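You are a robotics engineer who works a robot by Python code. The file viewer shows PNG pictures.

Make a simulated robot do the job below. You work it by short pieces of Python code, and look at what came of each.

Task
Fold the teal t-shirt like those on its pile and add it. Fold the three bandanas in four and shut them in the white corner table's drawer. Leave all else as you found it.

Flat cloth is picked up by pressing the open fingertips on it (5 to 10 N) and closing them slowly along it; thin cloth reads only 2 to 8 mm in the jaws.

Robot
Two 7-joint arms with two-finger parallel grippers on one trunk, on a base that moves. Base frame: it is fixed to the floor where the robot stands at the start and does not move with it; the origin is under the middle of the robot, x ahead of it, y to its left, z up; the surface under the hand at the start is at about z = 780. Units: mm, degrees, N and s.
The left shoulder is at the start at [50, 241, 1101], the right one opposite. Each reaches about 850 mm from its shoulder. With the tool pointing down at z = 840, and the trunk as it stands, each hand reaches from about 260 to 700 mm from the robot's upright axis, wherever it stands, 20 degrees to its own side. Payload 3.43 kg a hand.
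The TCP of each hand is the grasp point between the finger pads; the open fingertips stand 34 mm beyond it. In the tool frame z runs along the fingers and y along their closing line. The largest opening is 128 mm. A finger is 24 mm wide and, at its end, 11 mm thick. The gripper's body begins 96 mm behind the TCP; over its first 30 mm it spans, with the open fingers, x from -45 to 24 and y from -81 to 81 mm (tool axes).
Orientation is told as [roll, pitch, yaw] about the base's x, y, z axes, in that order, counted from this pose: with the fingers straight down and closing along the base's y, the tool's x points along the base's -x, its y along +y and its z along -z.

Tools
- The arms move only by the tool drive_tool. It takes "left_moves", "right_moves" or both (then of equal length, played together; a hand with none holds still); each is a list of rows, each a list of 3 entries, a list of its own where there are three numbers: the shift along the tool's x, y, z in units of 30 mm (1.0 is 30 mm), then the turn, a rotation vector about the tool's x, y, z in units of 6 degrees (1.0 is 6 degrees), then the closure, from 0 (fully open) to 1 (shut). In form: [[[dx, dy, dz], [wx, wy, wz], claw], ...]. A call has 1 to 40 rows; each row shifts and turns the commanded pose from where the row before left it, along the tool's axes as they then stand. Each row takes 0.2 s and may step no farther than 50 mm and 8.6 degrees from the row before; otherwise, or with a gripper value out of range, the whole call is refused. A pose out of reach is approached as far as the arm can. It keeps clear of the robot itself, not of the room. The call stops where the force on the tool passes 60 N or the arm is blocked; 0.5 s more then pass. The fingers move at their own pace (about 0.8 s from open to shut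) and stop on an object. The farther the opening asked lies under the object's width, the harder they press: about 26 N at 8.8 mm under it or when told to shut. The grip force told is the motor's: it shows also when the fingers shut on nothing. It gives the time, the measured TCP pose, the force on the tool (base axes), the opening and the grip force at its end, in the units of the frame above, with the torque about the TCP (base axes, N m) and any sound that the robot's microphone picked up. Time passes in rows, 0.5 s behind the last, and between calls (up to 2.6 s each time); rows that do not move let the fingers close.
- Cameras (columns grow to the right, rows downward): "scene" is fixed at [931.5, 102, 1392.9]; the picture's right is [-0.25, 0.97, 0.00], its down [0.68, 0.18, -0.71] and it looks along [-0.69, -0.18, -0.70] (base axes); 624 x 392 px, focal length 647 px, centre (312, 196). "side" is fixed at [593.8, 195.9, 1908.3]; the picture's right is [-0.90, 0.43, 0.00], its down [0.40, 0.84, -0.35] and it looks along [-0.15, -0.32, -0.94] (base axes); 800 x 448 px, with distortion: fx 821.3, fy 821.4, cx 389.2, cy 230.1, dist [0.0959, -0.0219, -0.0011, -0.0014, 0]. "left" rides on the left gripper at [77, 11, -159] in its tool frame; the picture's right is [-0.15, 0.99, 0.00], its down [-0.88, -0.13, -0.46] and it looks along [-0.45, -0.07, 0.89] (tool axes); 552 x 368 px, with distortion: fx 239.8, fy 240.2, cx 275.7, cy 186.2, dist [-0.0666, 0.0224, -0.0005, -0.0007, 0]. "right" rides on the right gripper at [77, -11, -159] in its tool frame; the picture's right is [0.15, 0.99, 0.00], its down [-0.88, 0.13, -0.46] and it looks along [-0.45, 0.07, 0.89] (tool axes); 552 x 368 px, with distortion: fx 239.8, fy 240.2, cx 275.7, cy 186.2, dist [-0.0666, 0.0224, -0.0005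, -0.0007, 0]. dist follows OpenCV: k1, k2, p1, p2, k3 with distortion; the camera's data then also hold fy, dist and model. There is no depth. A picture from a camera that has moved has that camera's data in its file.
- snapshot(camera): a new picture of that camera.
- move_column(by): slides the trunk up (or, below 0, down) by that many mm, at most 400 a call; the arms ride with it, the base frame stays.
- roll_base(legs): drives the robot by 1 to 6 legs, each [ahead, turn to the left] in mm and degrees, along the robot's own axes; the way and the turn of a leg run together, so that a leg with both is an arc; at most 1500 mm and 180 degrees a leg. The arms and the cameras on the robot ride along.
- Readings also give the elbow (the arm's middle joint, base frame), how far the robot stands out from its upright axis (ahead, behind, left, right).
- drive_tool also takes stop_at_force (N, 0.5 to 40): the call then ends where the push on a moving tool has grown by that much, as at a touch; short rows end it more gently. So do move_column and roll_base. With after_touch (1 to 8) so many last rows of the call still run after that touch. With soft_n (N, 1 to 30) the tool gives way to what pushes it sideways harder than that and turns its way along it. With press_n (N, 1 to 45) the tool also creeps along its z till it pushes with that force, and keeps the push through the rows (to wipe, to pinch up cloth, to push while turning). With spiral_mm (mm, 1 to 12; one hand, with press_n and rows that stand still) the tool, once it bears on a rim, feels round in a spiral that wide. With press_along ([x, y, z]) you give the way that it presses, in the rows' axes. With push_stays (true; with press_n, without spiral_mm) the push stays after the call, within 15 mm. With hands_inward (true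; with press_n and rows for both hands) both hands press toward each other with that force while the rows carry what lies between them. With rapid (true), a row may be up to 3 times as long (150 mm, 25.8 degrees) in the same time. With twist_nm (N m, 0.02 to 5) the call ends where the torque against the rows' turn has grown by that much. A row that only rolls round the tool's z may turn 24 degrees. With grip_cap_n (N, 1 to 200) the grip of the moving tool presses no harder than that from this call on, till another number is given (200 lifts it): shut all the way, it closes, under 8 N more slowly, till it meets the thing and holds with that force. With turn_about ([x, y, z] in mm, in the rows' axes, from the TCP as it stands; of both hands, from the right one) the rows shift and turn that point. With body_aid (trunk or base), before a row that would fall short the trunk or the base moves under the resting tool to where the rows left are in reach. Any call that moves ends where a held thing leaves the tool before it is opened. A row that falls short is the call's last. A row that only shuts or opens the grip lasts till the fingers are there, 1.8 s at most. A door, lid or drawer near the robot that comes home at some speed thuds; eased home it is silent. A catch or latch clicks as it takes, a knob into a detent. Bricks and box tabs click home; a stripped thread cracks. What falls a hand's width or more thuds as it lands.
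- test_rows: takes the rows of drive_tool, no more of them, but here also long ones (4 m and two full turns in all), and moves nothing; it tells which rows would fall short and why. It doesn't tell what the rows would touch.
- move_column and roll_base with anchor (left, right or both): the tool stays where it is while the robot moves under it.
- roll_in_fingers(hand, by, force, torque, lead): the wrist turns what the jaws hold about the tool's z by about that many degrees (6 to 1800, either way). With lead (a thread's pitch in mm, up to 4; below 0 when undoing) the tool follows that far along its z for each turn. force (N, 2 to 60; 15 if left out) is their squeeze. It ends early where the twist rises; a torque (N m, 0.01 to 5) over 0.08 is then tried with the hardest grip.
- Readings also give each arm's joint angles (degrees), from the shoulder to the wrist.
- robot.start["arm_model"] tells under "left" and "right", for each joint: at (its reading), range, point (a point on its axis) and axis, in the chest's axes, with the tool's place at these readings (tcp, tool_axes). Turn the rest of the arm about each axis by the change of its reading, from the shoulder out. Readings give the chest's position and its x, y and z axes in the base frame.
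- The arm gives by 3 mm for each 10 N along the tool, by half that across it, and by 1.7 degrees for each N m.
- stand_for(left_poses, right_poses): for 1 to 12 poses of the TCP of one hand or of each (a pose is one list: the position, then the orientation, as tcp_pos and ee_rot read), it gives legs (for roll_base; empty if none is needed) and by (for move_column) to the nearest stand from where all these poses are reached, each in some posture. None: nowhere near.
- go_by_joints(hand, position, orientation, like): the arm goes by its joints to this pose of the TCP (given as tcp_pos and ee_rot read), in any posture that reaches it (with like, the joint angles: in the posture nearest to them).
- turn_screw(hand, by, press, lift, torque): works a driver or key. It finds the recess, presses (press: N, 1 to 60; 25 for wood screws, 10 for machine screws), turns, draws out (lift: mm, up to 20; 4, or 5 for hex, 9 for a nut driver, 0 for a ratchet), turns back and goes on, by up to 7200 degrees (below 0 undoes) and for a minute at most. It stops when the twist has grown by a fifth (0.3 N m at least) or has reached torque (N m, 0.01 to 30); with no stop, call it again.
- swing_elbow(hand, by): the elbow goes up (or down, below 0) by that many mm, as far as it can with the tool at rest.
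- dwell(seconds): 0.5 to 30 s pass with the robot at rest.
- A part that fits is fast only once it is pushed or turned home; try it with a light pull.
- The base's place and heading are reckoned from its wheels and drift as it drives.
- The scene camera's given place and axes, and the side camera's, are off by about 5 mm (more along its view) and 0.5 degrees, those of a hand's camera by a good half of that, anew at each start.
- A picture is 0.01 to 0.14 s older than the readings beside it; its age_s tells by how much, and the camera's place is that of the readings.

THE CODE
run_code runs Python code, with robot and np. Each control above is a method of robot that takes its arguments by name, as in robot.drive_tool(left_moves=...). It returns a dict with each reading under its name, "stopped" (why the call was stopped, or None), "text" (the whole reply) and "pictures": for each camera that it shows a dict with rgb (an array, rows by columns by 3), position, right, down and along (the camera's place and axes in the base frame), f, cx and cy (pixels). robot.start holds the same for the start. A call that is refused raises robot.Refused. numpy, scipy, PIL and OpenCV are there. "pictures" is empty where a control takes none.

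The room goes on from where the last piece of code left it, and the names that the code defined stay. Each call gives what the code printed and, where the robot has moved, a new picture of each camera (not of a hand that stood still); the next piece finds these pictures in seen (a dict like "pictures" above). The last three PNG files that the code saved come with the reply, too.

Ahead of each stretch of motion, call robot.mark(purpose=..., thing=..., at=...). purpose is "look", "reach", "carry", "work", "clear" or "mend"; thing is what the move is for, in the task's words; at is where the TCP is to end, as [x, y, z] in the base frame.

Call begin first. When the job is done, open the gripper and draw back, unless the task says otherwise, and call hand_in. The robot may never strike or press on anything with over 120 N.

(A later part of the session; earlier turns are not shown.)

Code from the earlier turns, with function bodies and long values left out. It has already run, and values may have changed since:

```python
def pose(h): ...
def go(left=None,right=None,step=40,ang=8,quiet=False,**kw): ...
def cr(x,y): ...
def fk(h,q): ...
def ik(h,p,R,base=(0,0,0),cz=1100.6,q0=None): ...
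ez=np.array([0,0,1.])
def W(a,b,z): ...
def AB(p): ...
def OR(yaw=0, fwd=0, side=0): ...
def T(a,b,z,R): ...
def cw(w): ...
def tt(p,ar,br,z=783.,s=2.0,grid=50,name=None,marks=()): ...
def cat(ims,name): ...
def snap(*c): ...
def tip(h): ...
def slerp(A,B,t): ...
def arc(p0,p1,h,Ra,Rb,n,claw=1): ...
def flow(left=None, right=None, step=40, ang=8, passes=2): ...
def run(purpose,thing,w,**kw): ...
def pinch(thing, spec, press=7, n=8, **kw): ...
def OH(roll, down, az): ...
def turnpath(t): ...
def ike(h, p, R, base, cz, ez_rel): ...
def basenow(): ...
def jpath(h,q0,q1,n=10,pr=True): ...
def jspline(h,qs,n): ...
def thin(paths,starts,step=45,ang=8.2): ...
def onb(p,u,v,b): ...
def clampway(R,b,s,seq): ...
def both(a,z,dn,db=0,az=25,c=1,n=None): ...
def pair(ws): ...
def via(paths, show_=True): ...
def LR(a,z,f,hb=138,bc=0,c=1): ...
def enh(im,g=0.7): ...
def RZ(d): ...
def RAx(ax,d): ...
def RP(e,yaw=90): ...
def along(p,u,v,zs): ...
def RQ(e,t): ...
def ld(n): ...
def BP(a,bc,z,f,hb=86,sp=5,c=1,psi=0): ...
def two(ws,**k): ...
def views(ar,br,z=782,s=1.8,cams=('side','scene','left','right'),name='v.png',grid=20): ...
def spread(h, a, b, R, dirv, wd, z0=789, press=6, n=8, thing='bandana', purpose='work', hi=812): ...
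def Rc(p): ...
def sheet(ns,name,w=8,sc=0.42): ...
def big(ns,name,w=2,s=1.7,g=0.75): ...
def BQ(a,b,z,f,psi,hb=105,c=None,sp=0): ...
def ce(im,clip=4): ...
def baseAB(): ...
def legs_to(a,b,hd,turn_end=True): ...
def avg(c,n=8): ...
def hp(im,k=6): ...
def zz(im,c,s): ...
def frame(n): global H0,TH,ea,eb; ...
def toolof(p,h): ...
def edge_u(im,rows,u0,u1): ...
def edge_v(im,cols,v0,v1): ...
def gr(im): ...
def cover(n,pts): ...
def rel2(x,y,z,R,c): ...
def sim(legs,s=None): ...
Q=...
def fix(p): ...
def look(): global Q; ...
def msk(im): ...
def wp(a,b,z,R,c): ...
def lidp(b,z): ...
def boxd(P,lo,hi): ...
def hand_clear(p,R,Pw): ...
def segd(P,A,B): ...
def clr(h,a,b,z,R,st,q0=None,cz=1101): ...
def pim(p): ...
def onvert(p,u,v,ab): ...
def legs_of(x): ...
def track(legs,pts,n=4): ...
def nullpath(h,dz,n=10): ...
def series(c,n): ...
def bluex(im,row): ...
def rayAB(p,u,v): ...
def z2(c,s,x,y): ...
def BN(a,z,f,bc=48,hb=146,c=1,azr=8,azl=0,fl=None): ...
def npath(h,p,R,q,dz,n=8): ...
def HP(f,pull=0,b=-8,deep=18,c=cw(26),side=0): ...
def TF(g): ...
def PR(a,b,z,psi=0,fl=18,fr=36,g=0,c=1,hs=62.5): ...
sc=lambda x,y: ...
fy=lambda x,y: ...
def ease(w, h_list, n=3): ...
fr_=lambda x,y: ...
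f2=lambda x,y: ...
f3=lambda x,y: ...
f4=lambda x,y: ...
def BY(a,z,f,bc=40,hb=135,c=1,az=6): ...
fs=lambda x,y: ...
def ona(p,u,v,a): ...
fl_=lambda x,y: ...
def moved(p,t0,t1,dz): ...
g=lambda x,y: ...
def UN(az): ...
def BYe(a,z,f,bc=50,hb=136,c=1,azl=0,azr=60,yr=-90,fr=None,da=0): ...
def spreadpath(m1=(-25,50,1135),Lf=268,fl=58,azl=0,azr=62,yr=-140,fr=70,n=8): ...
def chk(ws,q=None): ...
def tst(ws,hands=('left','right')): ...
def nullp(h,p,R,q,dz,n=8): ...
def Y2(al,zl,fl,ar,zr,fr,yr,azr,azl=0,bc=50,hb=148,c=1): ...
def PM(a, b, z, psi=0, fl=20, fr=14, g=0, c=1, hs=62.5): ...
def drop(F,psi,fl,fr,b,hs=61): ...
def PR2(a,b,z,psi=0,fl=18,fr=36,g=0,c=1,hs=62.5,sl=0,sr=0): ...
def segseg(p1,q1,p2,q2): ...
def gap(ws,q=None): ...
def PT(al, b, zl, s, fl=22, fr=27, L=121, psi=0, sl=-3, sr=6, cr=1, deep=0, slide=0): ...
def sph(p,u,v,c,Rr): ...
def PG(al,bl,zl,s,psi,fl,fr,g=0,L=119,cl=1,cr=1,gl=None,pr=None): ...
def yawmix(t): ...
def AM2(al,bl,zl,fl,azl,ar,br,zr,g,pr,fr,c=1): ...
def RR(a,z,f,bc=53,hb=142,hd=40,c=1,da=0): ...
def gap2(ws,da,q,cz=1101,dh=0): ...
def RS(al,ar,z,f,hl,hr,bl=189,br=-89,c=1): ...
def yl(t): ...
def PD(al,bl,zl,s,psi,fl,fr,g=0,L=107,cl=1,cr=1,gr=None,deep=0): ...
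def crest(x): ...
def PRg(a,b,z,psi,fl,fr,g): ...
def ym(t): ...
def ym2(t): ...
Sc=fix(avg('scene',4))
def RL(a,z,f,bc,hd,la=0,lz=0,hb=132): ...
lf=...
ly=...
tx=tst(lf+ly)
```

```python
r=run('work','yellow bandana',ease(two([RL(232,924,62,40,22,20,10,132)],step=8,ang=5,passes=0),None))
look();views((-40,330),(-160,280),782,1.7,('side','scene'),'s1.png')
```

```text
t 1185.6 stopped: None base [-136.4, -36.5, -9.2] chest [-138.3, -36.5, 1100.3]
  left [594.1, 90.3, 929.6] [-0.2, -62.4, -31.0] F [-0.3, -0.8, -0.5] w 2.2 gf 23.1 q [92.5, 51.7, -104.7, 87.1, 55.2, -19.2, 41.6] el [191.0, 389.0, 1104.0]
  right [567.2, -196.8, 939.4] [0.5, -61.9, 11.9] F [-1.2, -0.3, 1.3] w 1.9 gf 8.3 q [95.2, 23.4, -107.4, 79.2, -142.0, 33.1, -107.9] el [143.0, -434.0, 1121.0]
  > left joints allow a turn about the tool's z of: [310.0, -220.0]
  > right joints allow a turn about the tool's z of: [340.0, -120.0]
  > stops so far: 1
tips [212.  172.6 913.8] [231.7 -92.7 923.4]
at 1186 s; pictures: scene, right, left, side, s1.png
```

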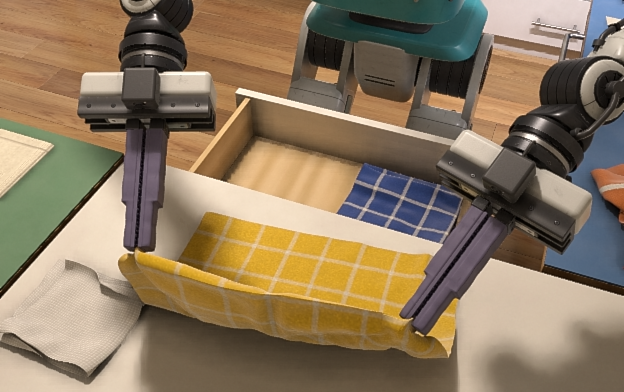

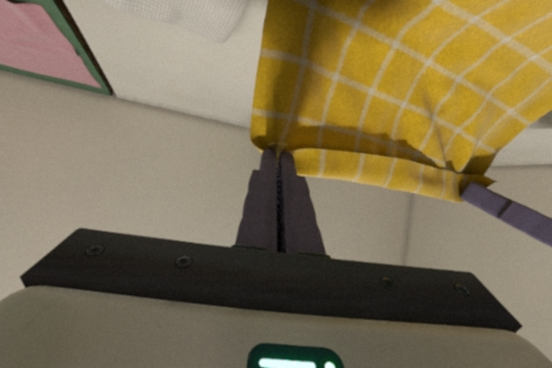

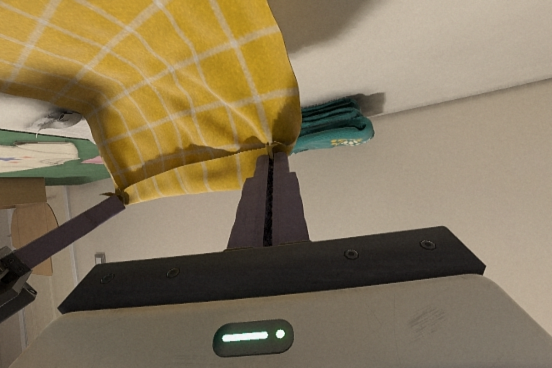

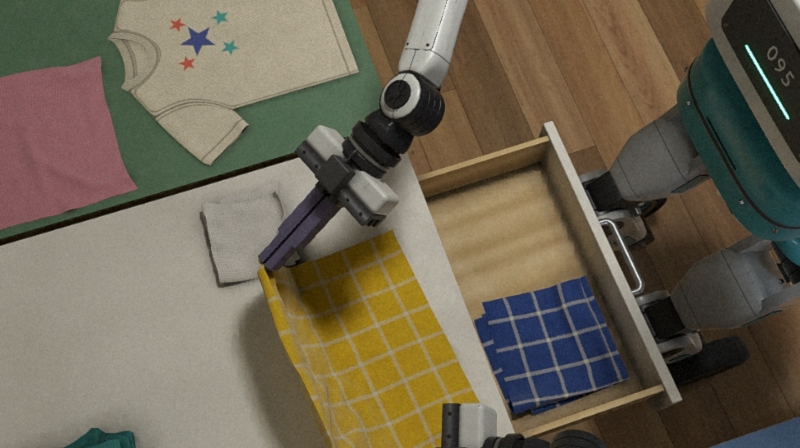

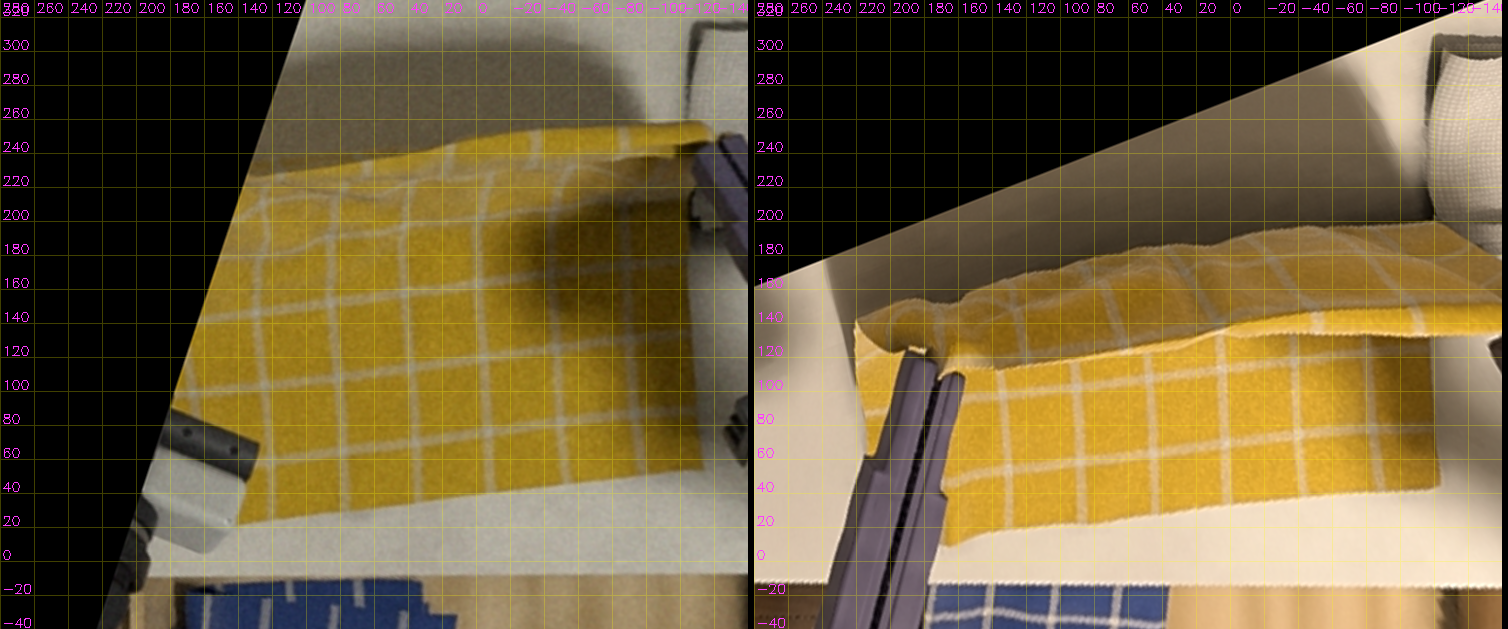

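```python
bk=[RS(186,210,896,59,-20,25,171,-95),RS(125,152,878,51,-26,32,167,-98),RS(72,100,846,39,-31,40,163,-102),RS(46,74,806,29,-34,44,162,-103)]
tx=tst(bk);print(tx)
r=run('work','yellow bandana',ease(two(bk,step=17,ang=5,passes=1),None))
look();views((-40,260),(-160,280),783,1.7,('side','scene'),'s2.png')
cat([tt(Q['left'],(-20,120),(100,240),783,4,10),tt(Q['right'],(20,160),(-160,-20),783,4,10)],'s3.png')
```

```text
every row is in reach
t 1189.0 stopped: None base [-136.4, -36.5, -9.2] chest [-138.3, -36.4, 1101.0]
  left [441.8, 101.5, 836.7] [-0.2, -29.0, -43.0] F [-0.1, -0.3, 0.6] w 2.2 gf 22.9 q [102.0, 54.8, -116.4, 102.4, 85.5, -44.2, 16.0] el [177.0, 403.0, 1132.0]
  right [425.6, -184.9, 836.0] [-0.1, -29.0, 35.1] F [-1.3, -0.5, 1.6] w 1.9 gf 8.6 q [104.5, 24.8, -121.9, 88.7, -85.2, 37.4, -160.7] el [132.9, -441.0, 1163.0]
  > left joints allow a turn about the tool's z of: [180.0, -150.0]
  > right joints allow a turn about the tool's z of: [350.0, -10.0]
  > stops so far: 1
tips [ 45.6 161.  807. ] [  74.  -103.5  806.3]
at 1189 s; pictures: scene, right, left, side, s2.png, s3.png
```

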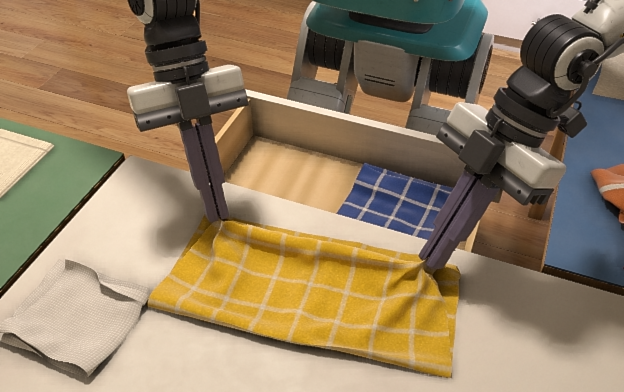

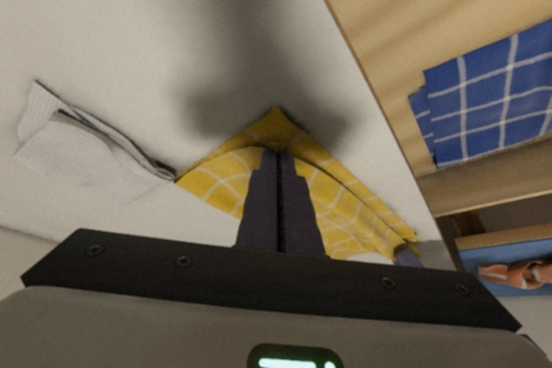

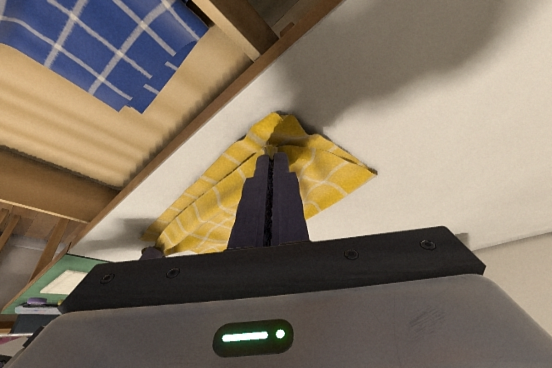

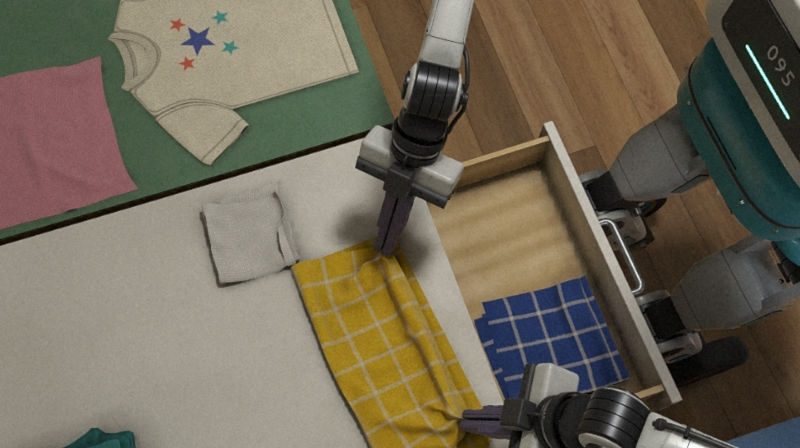

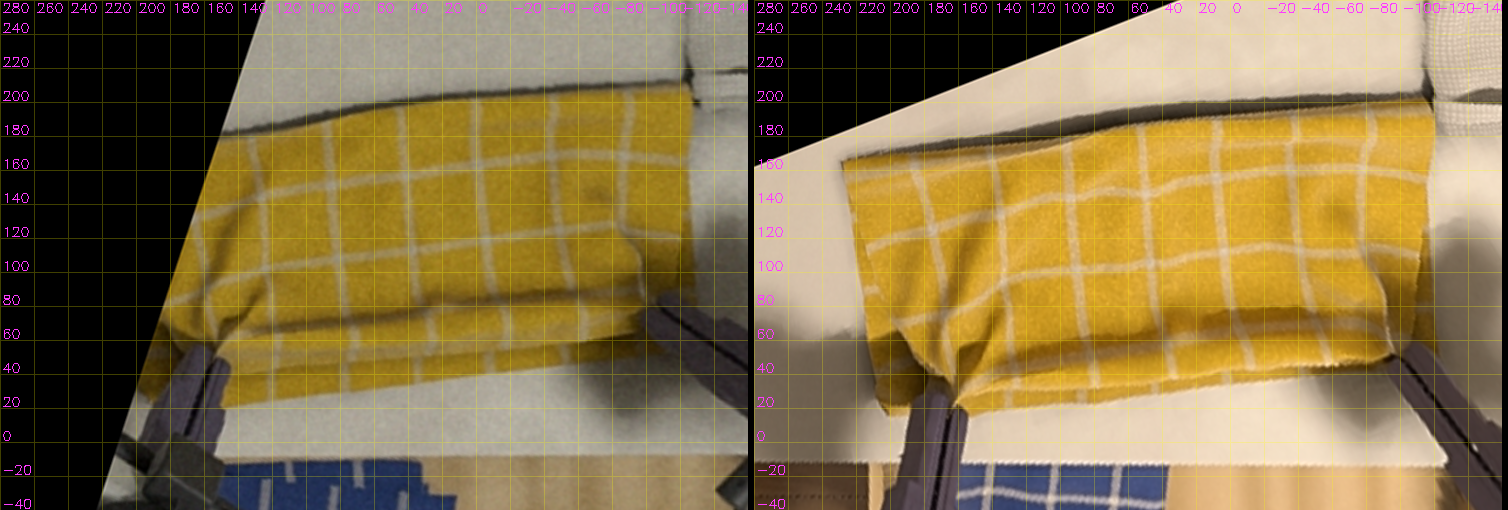

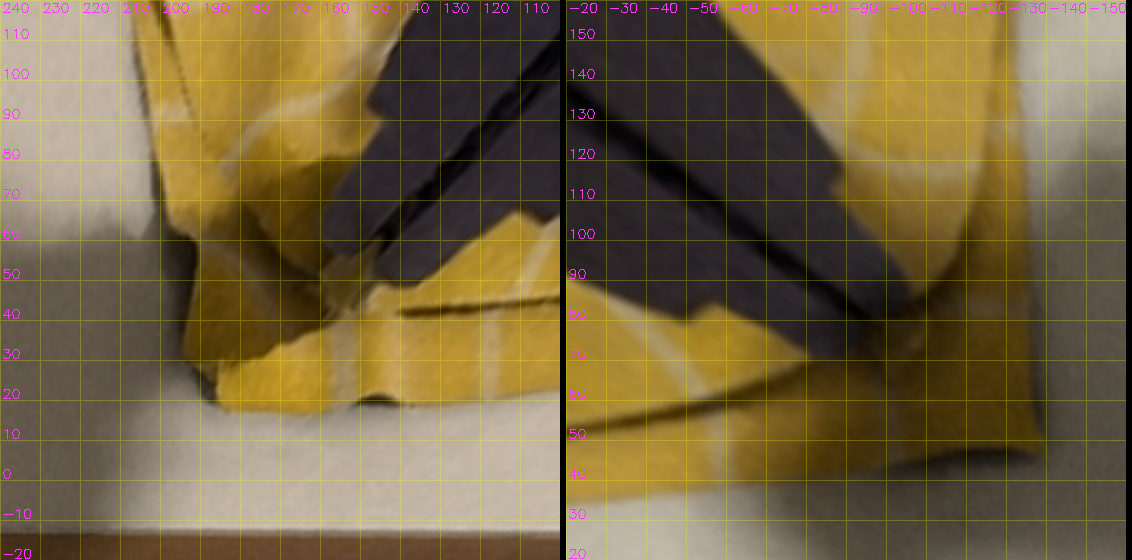

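```python
o=cw(26)
def RS2(z,c,d=0): return RS(38-d,68-d,z,28,-34,44,163+d,-104-d,c)
ws=[RS2(800,1),RS2(796,1),RS2(795,o,1),RS2(795,o,2),RS2(795,o,2),RS2(795,o,2),RS2(806,o,4)]
RF=RZ(5)@OR(-180,18);RN=RZ(5)@OR(0,54);Rr=ws[-1][1][1]
def yl(t): return RZ(-34*(1-t)+5*t)@OR(-180*t,28+(18-28)*t)
mv=[(wp(38,172,834,yl(.06),o),wp(62,-106,832,Rr,o)),(wp(110,160,865,yl(.45),cw(48)),wp(58,-55,848,slerp(Rr,RN,.5),cw(48))),(wp(170,75,850,yl(.9),cw(72)),wp(54,10,838,RN,cw(72))),(wp(174,38,825,RF,cw(75)),wp(54,27,822,RN,cw(75)))]
gap(mv);print(tst(ws+mv))
r=run('clear','yellow bandana',{'left':[x[0] for x in ws],'right':[x[1] for x in ws]},quiet=True)
r=run('reach','yellow bandana',two(mv,step=34,ang=8,passes=1))
look();views((-10,250),(-160,240),784,1.9,('left','right'),'s4.png');views((-10,250),(-160,240),784,1.9,('side','scene'),'s1.png')
```

```text
[ 38. 172. 834.] forearm gap 433 wrist gap 433
[110. 160. 865.] forearm gap 337 wrist gap 337
[170.  75. 850.] forearm gap 241 wrist gap 281
[174.  38. 825.] forearm gap 203 wrist gap 275
every row is in reach
tips [ 33.7 167.1 805.6] [  63.1 -108.   805.8]
t 1195.8 stopped: None base [-136.4, -36.5, -9.2] chest [-138.3, -36.6, 1101.3]
  left [550.1, -51.0, 858.1] [0.2, 18.1, 176.0] F [-0.6, -1.7, -0.6] w 75.2 gf 0.0 q [95.3, 5.7, -109.0, 44.9, 94.1, -67.7, -134.4] el [257.0, 156.0, 1124.0]
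  right [412.9, -41.6, 843.3] [0.2, -54.2, -4.5] F [-1.0, -1.6, -0.4] w 74.9 gf 0.1 q [97.6, -5.6, -119.8, 93.0, -141.3, 72.4, -64.3] el [182.0, -284.0, 1132.0]
  > left joints allow a turn about the tool's z of: [30.0, -310.0]
  > right joints allow a turn about the tool's z of: [260.0, -70.0]
  > stops so far: 1
tips [174.   38.1 825.8] [ 54.   26.8 823.4]
at 1196 s; pictures: scene, right, left, side, s4.png, s1.png
```

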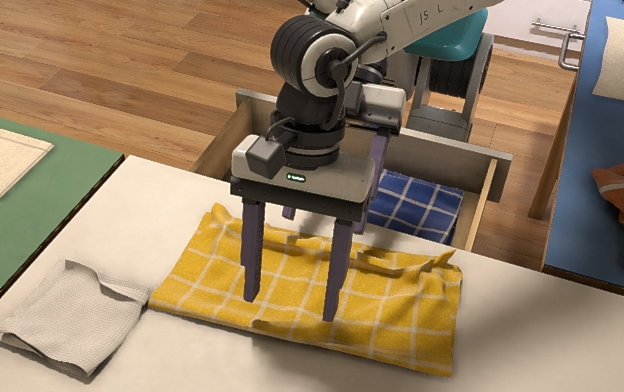

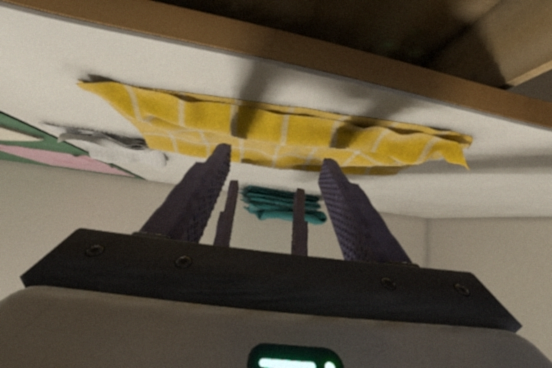

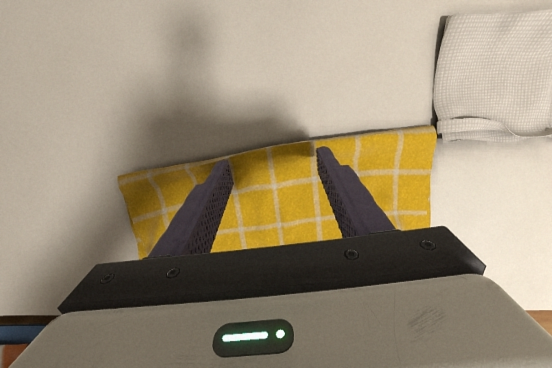

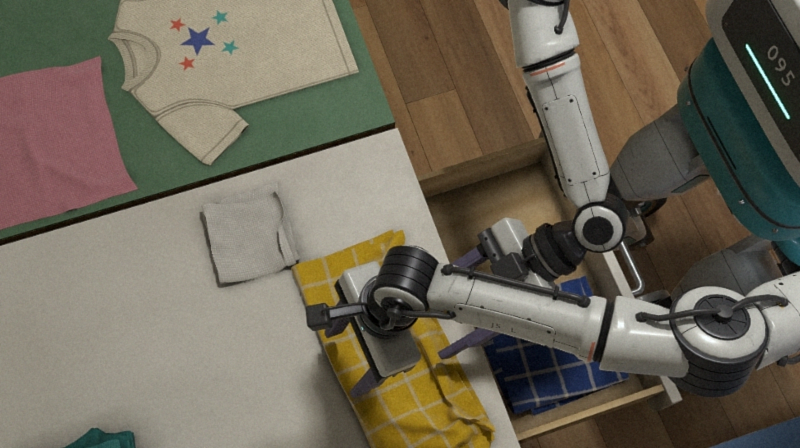

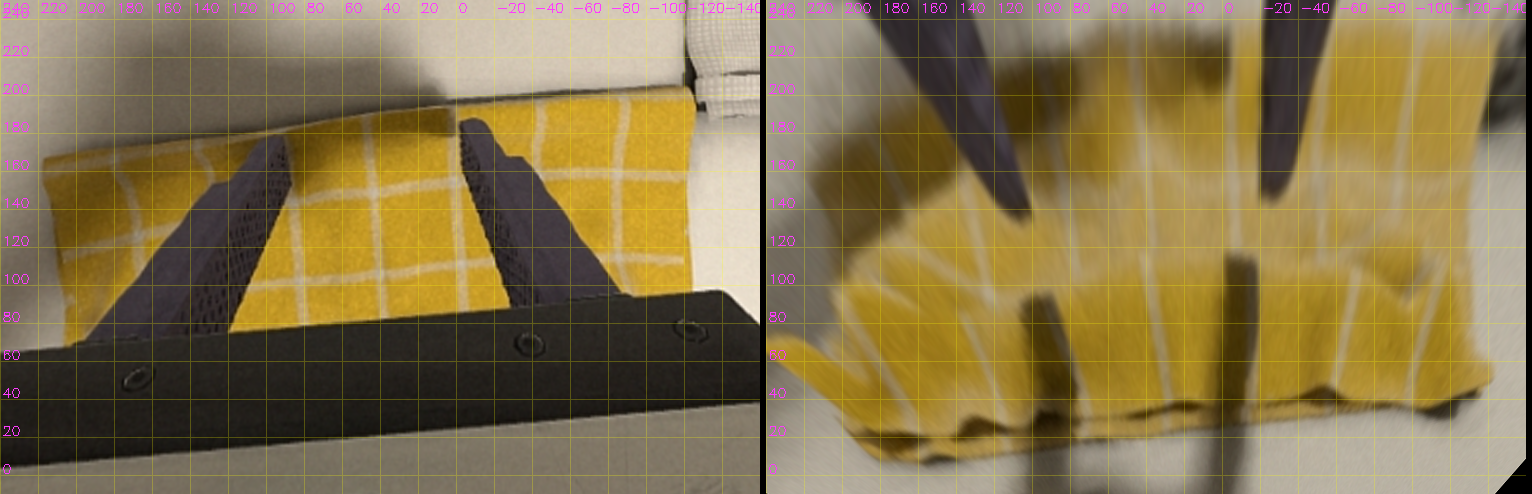

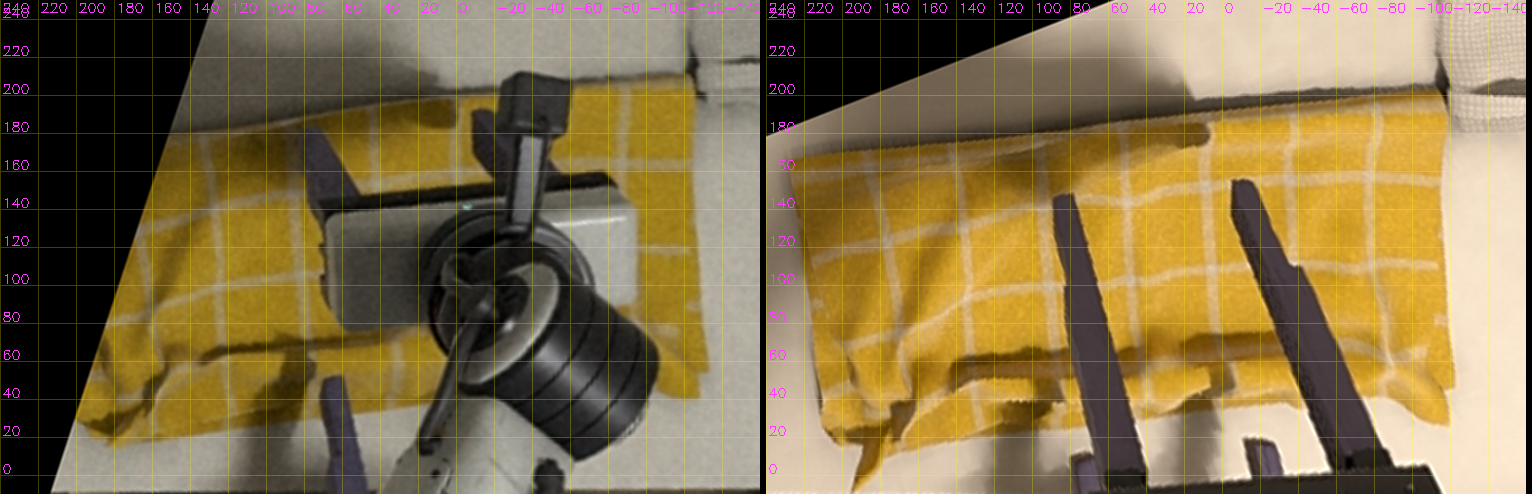

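```python
o=cw(75)
def PN(zl,zr,c): return wp(176,39,zl,RF,c),wp(54,26,zr,RN,c)
ws=[PN(805,808,o),PN(793,798,o),PN(786,791,o),PN(782,787.5,o),PN(782,787.5,o),PN(782,787.5,o)]
r=run('reach','yellow bandana',{'left':[x[0] for x in ws],'right':[x[1] for x in ws]})
```

```text
t 1197.0 stopped: None base [-136.4, -36.5, -9.2] chest [-139.5, -36.5, 1103.1]
  left [552.6, -50.2, 817.3] [0.1, 18.1, 175.5] F [0.3, 0.0, 4.8] w 75.2 gf 0.1 q [91.0, 4.1, -110.9, 41.2, 94.0, -63.7, -135.9] el [257.0, 147.0, 1101.0]
  right [413.4, -42.4, 811.1] [-0.3, -54.9, -4.1] F [-2.6, -0.9, 9.7] w 74.9 gf 0.6 q [93.4, -7.2, -123.0, 89.8, -145.3, 71.6, -61.9] el [183.0, -277.0, 1110.0]
  > left joints allow a turn about the tool's z of: [30.0, -310.0]
  > right joints allow a turn about the tool's z of: [250.0, -60.0]
  > stops so far: 1
tips [176.3  39.3 785. ] [ 54.9  26.  791.6]
at 1197 s; pictures: scene, right, left, side
```

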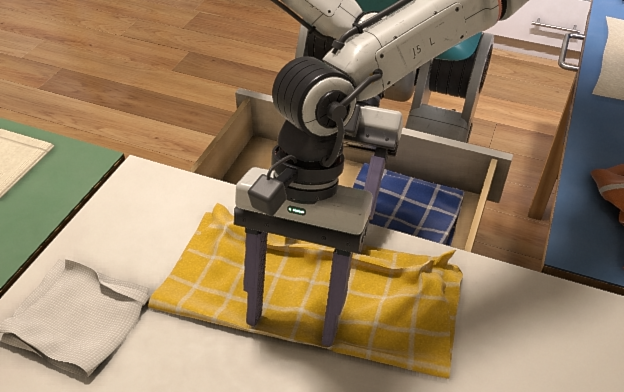

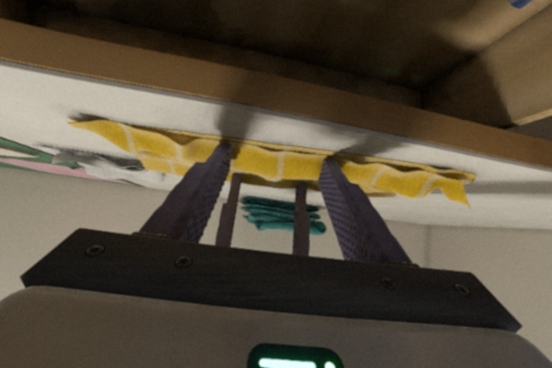

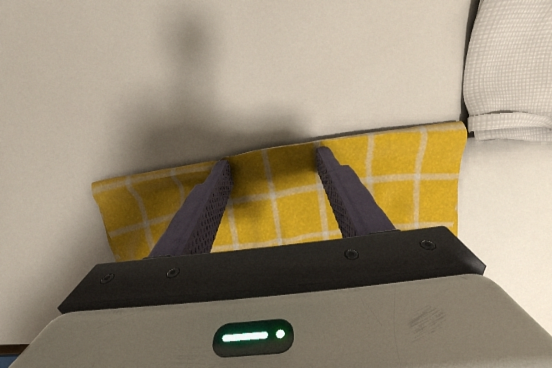

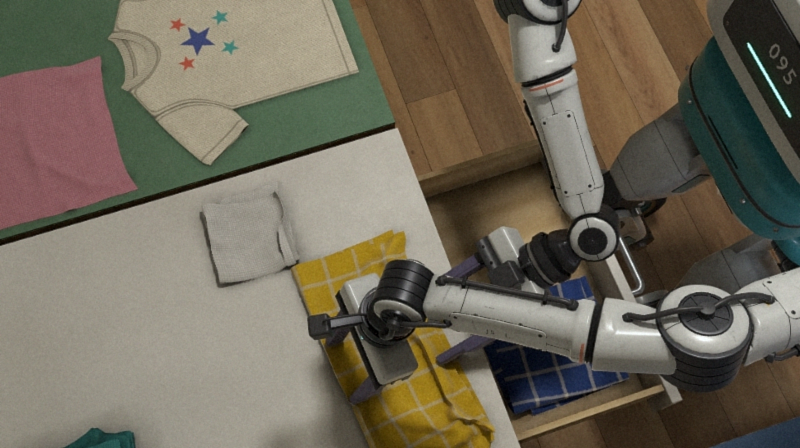

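```python
robot.mark(purpose='work',thing='yellow bandana',at=[float(v) for v in pose('right')[0]])
r=go(left=[(pose('left')[0]-2.3*ez,None,None,2),(None,None,1,17),(None,None,1,3)],right=[(None,None,None,2),(None,None,1,17),(None,None,1,3)])
look();cat([zz(enh(Q['right']['rgb']),(110,80,450,230),4)],'s2.png');views((-10,250),(-160,240),784,1.9,('side','scene'),'s3.png')
```

```text
t 1210.1 stopped: None base [-136.4, -36.5, -9.2] chest [-139.4, -36.6, 1102.9]
  left [553.5, -50.9, 817.2] [0.1, 18.3, 175.7] F [-0.4, 0.0, 7.5] w 2.6 gf 25.8 q [90.8, 3.9, -110.5, 40.9, 93.5, -63.8, -135.8] el [257.0, 146.0, 1100.0]
  right [413.5, -42.7, 811.2] [-0.2, -54.6, -4.1] F [-1.3, -1.1, 5.8] w 3.2 gf 26.2 q [93.5, -7.1, -122.9, 90.0, -145.1, 71.3, -62.1] el [183.0, -277.0, 1111.0]
  > left joints allow a turn about the tool's z of: [30.0, -310.0]
  > right joints allow a turn about the tool's z of: [250.0, -60.0]
  > stops so far: 1
at 1210 s; pictures: scene, right, left, side, s2.png, s3.png
```

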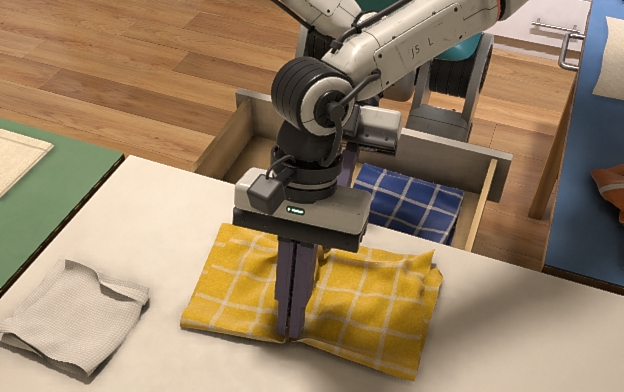

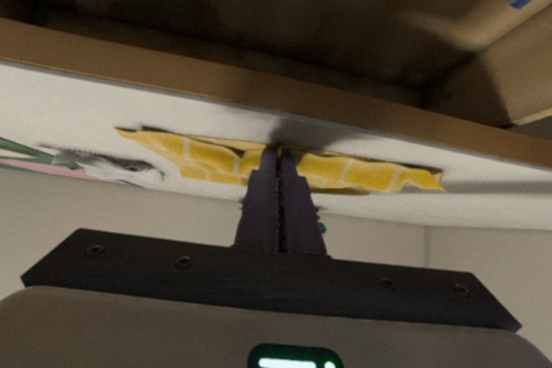

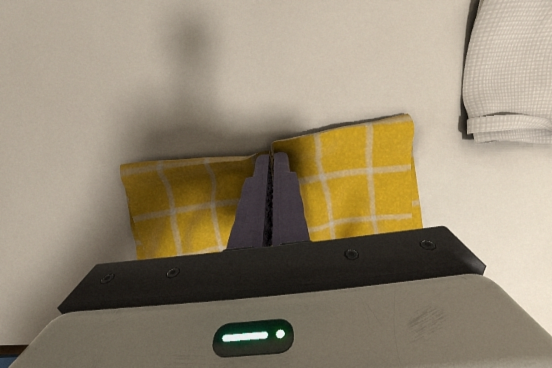

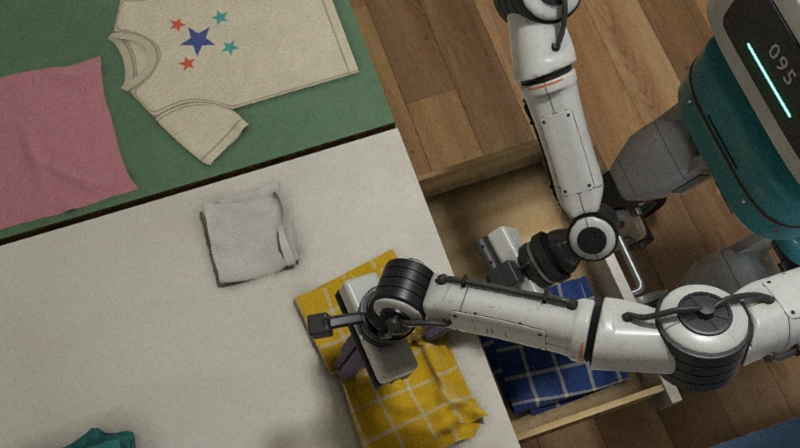

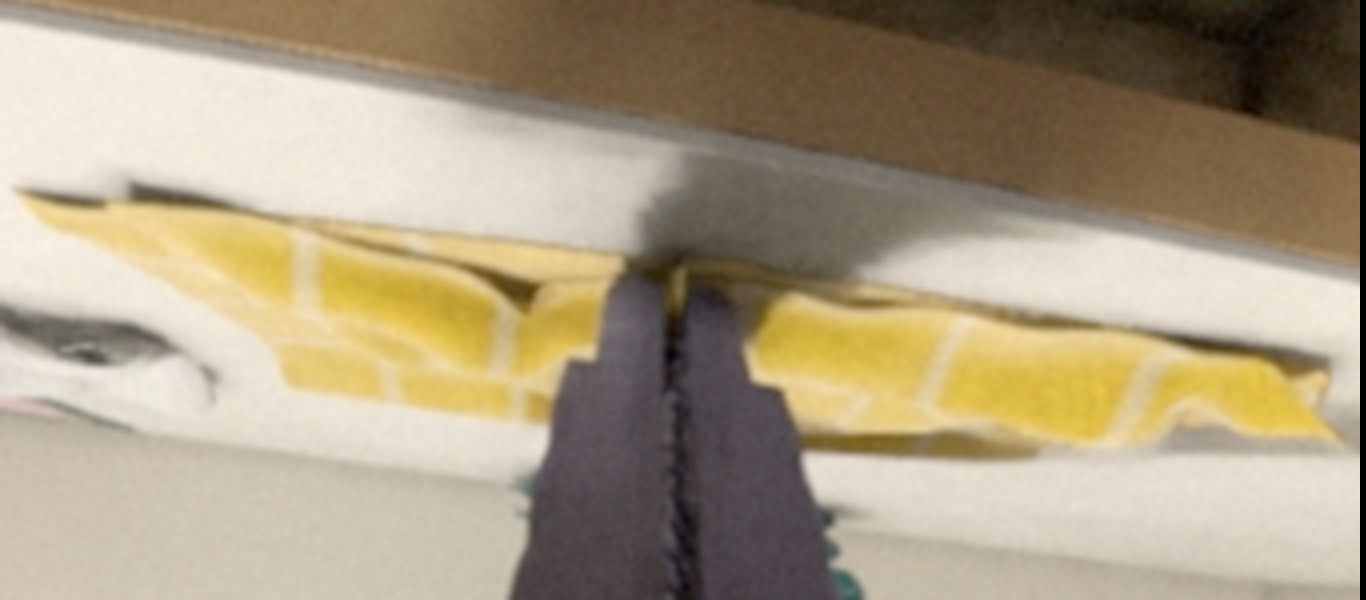

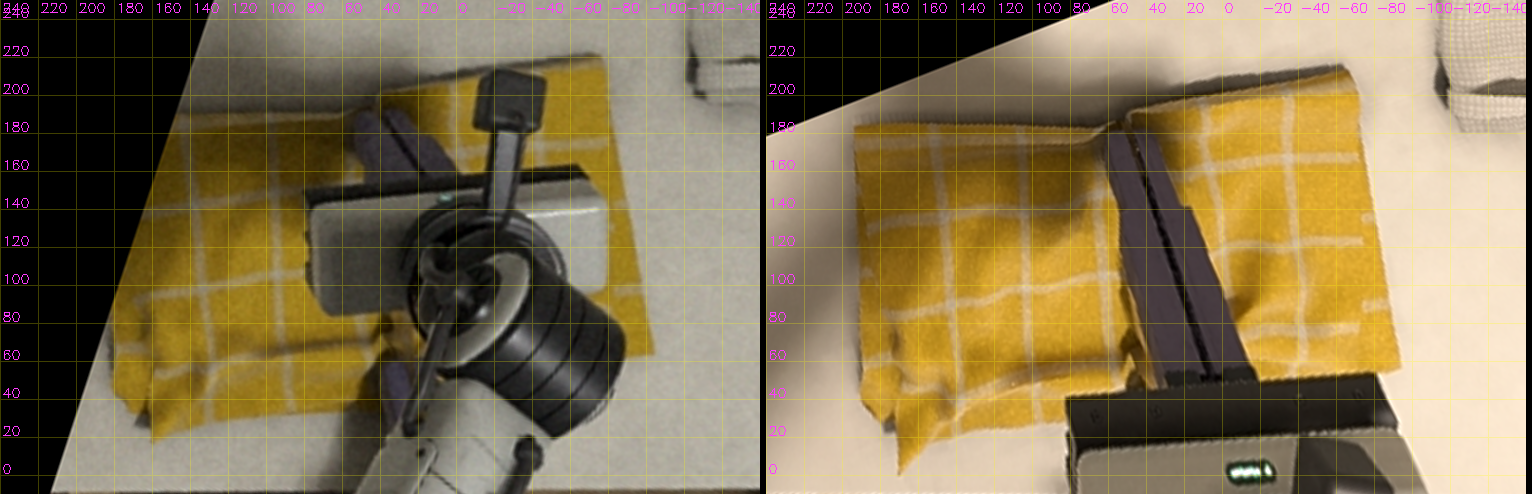

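```python
K=dict(hs=60.5)
cy=[PR2(116,33,830,6,19,54,**K),PR2(116,33,895,6,22,52,**K),PR2(110,30,948,9,24,50,**K),PR2(58,0,968,40,24,48,12,**K),PR2(-8,-45,965,66,24,46,24,**K),PR2(-62,-64,940,79,24,45,30,**K),PR2(-70,-64,872,88,24,45,31,**K)]
dp=[PR(-36,-64,842,90,24,45,35,**K),PR(-32,-64,817,90,24,45,36,**K),PR(-73,-64,792,90,24,45,33,**K),PR(-129,-64,752,90,24,45,25,**K),PR(-167,-64,714,90,24,44,19,**K),PR(-179,-64,695,90,24,42,17,**K)]
gap(cy+dp);tx=tst(cy+dp);print(tx)
if 'every row' in tx:
    r=run('work','yellow bandana',ease(two(cy[:3],step=17,ang=5,passes=1),None))
    look();cat([zz(Q['scene']['rgb'],(200,130,420,392),3),zz(enh(Q['right']['rgb']),(180,20,380,230),4)],'s4.png')
```

```text
[176.  39. 830.] forearm gap 201 wrist gap 269
[176.  39. 895.] forearm gap 183 wrist gap 247
[170.  39. 948.] forearm gap 176 wrist gap 230
[104.  39. 968.] forearm gap 215 wrist gap 215
[ 17.  10. 965.] forearm gap 207 wrist gap 207
[-50.  -5. 940.] forearm gap 206 wrist gap 206
[-68.  -4. 872.] forearm gap 209 wrist gap 209
[-36.  -3. 842.] forearm gap 210 wrist gap 210
[-32.  -4. 817.] forearm gap 210 wrist gap 210
[-73.  -4. 792.] forearm gap 210 wrist gap 210
[-129.   -4.  752.] forearm gap 210 wrist gap 210
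[-167.   -4.  714.] forearm gap 205 wrist gap 205
[-179.   -4.  695.] forearm gap 197 wrist gap 197
every row is in reach
t 1213.8 stopped: None base [-136.4, -36.5, -9.2] chest [-138.3, -36.5, 1101.4]
  left [542.8, -50.0, 973.5] [0.3, 23.4, 179.9] F [-0.5, 0.7, -1.4] w 2.6 gf 26.3 q [108.1, 8.6, -108.9, 53.9, 95.3, -73.5, -126.0] el [246.0, 173.0, 1192.0]
  right [411.4, -49.8, 965.3] [0.4, -49.6, -0.4] F [-1.6, 0.1, -1.8] w 3.2 gf 25.6 q [111.5, 3.2, -108.3, 98.6, -123.0, 69.8, -81.6] el [160.0, -328.0, 1209.0]
  > left joints allow a turn about the tool's z of: [40.0, -300.0]
  > right joints allow a turn about the tool's z of: [290.0, -100.0]
  > stops so far: 1
tips [169.4  39.  942.3] [ 51.9  20.3 943.3]
at 1214 s; pictures: scene, right, left, side, s4.png
```

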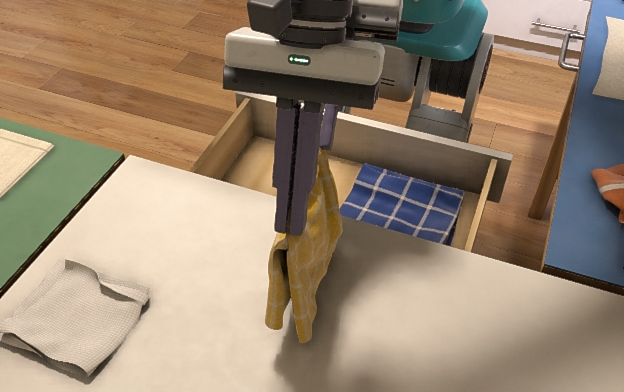

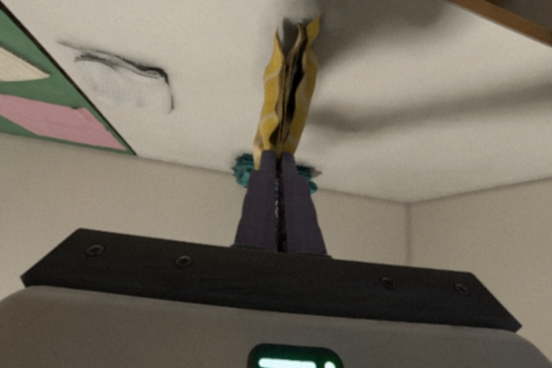

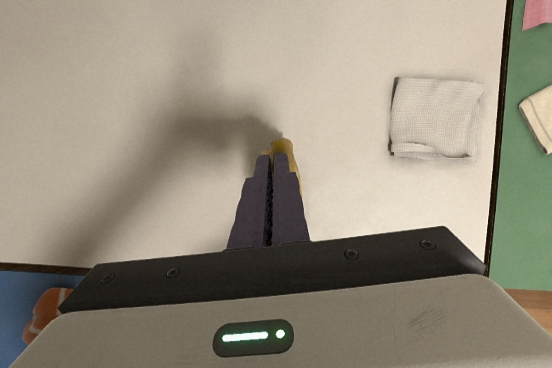

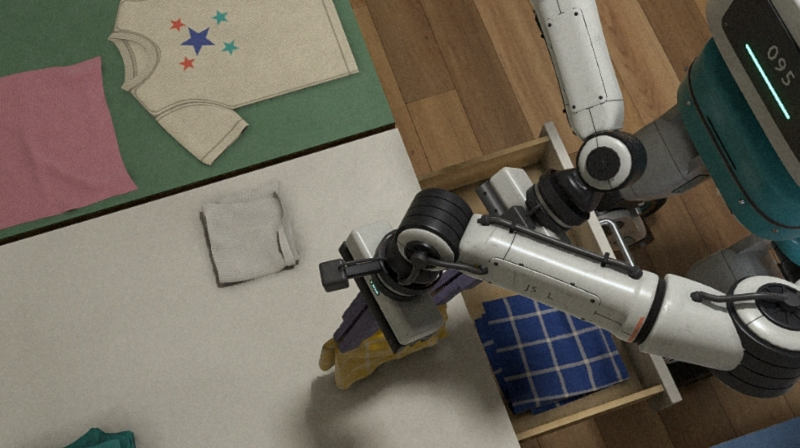

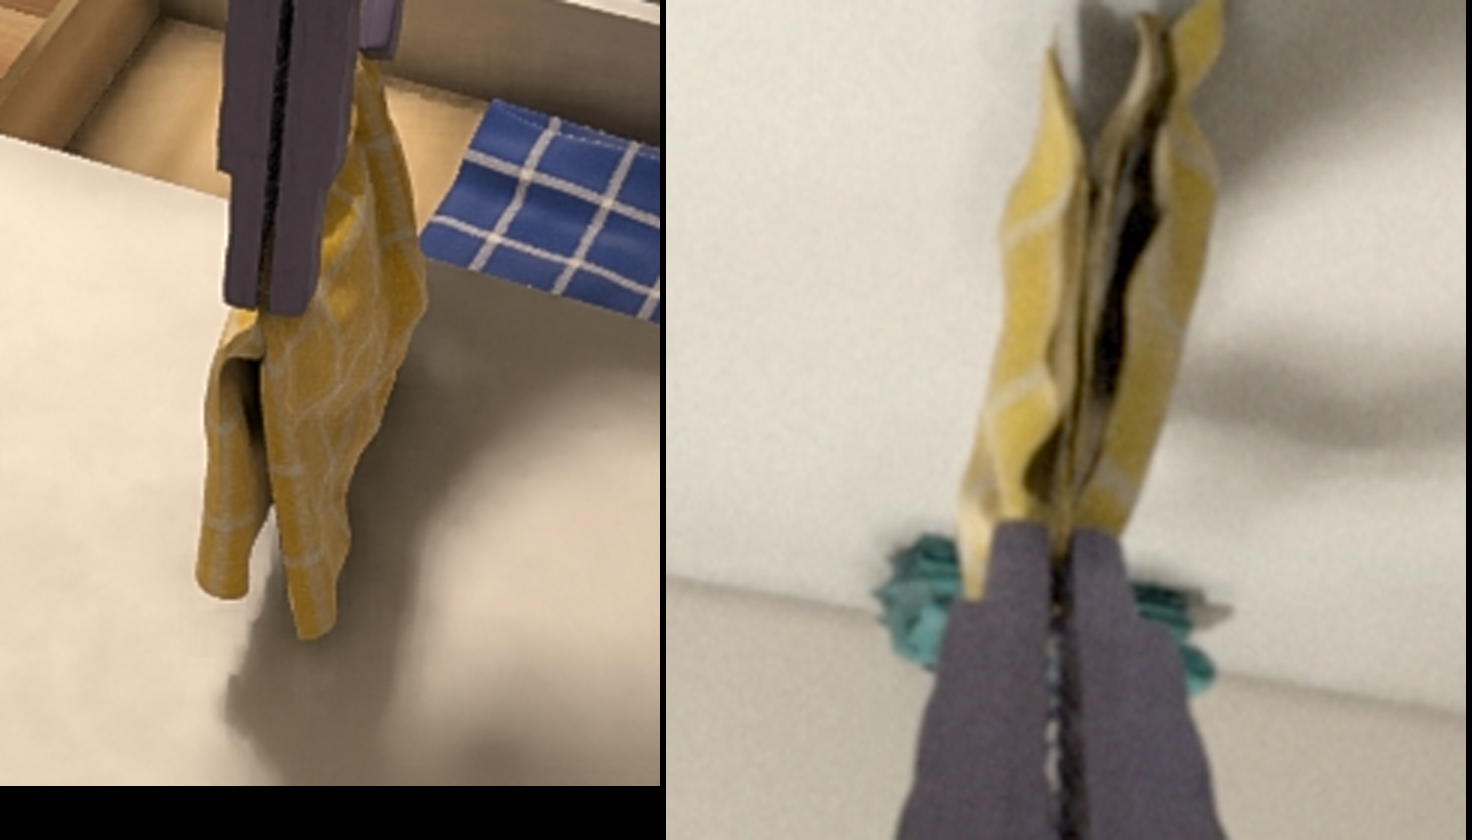

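```python
K=dict(hs=59.7)
cy2=[PR2(58,0,962,40,24,48,12,**K),PR2(-8,-45,960,66,24,46,24,**K),PR2(-62,-64,935,79,24,45,30,**K),PR2(-68,-64,872,88,24,45,31,**K),PR(-40,-64,842,90,24,45,35,**K)]
dp=[PR(-34,-64,817,90,24,45,36,**K),PR(-73,-64,792,90,24,45,33,**K),PR(-129,-64,752,90,24,45,25,**K),PR(-167,-65,714,90,24,44,19,**K),PR(-179,-65,696,90,24,42,17,**K)]
r=run('carry','yellow bandana',two(cy2,step=22,ang=5.5,passes=1))
if r and not r['stopped']:
    r=run('carry','yellow bandana',ease(two(dp,step=15,ang=5,passes=1),None))
look();Sa=fix(avg('side',4))
cat([enh(tt(Sa,(-240,0),(-210,60),680,3.2,20)),tt(Q['left'],(-240,0),(-210,60),680,3.2,20)],'s1.png')
```

```text
t 1219.0 stopped: None base [-136.4, -36.5, -9.2] chest [-138.5, -36.7, 1101.4]
  left [323.6, -69.1, 867.1] [37.7, 19.7, -85.3] F [0.4, -1.7, 0.0] w 2.6 gf 25.8 q [113.7, -5.8, -122.0, 102.0, 80.4, -85.1, 22.5] el [223.0, 100.0, 1215.0]
  right [304.6, -198.0, 863.3] [-44.3, -35.1, 110.3] F [-2.1, 0.3, 1.1] w 3.2 gf 25.8 q [112.1, 51.4, -137.7, 121.5, -145.6, 5.5, -169.9] el [27.0, -544.0, 1164.0]
  > left joints allow a turn about the tool's z of: [190.0, -160.0]
  > right joints allow a turn about the tool's z of: [360.0, -20.0]
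  > stops so far: 1
tips [-39.2  -3.4 841.8] [ -41.3 -123.6  843.4]
t 1223.5 stopped: None base [-136.4, -36.5, -9.2] chest [-138.3, -36.5, 1101.3]
  left [193.1, -50.3, 726.2] [18.5, 22.8, -91.8] F [1.5, -1.1, 0.4] w 2.6 gf 25.9 q [90.7, -8.0, -122.9, 104.7, 77.3, -86.8, 29.9] el [241.0, 86.0, 1094.0]
  right [175.6, -176.7, 720.5] [-22.3, -39.9, 95.2] F [-2.6, 0.3, 0.5] w 3.2 gf 26.1 q [81.3, 55.5, -129.8, 125.7, -157.3, 15.0, -166.1] el [15.0, -556.0, 1060.0]
  > left joints allow a turn about the tool's z of: [200.0, -150.0]
  > right joints allow a turn about the tool's z of: [360.0, -10.0]
  > stops so far: 1
tips [-179.9   -6.   696.5] [-178.4 -124.6  696.4]
side noise 1.9281830738626269
at 1223 s; pictures: scene, right, left, side, s1.png
```

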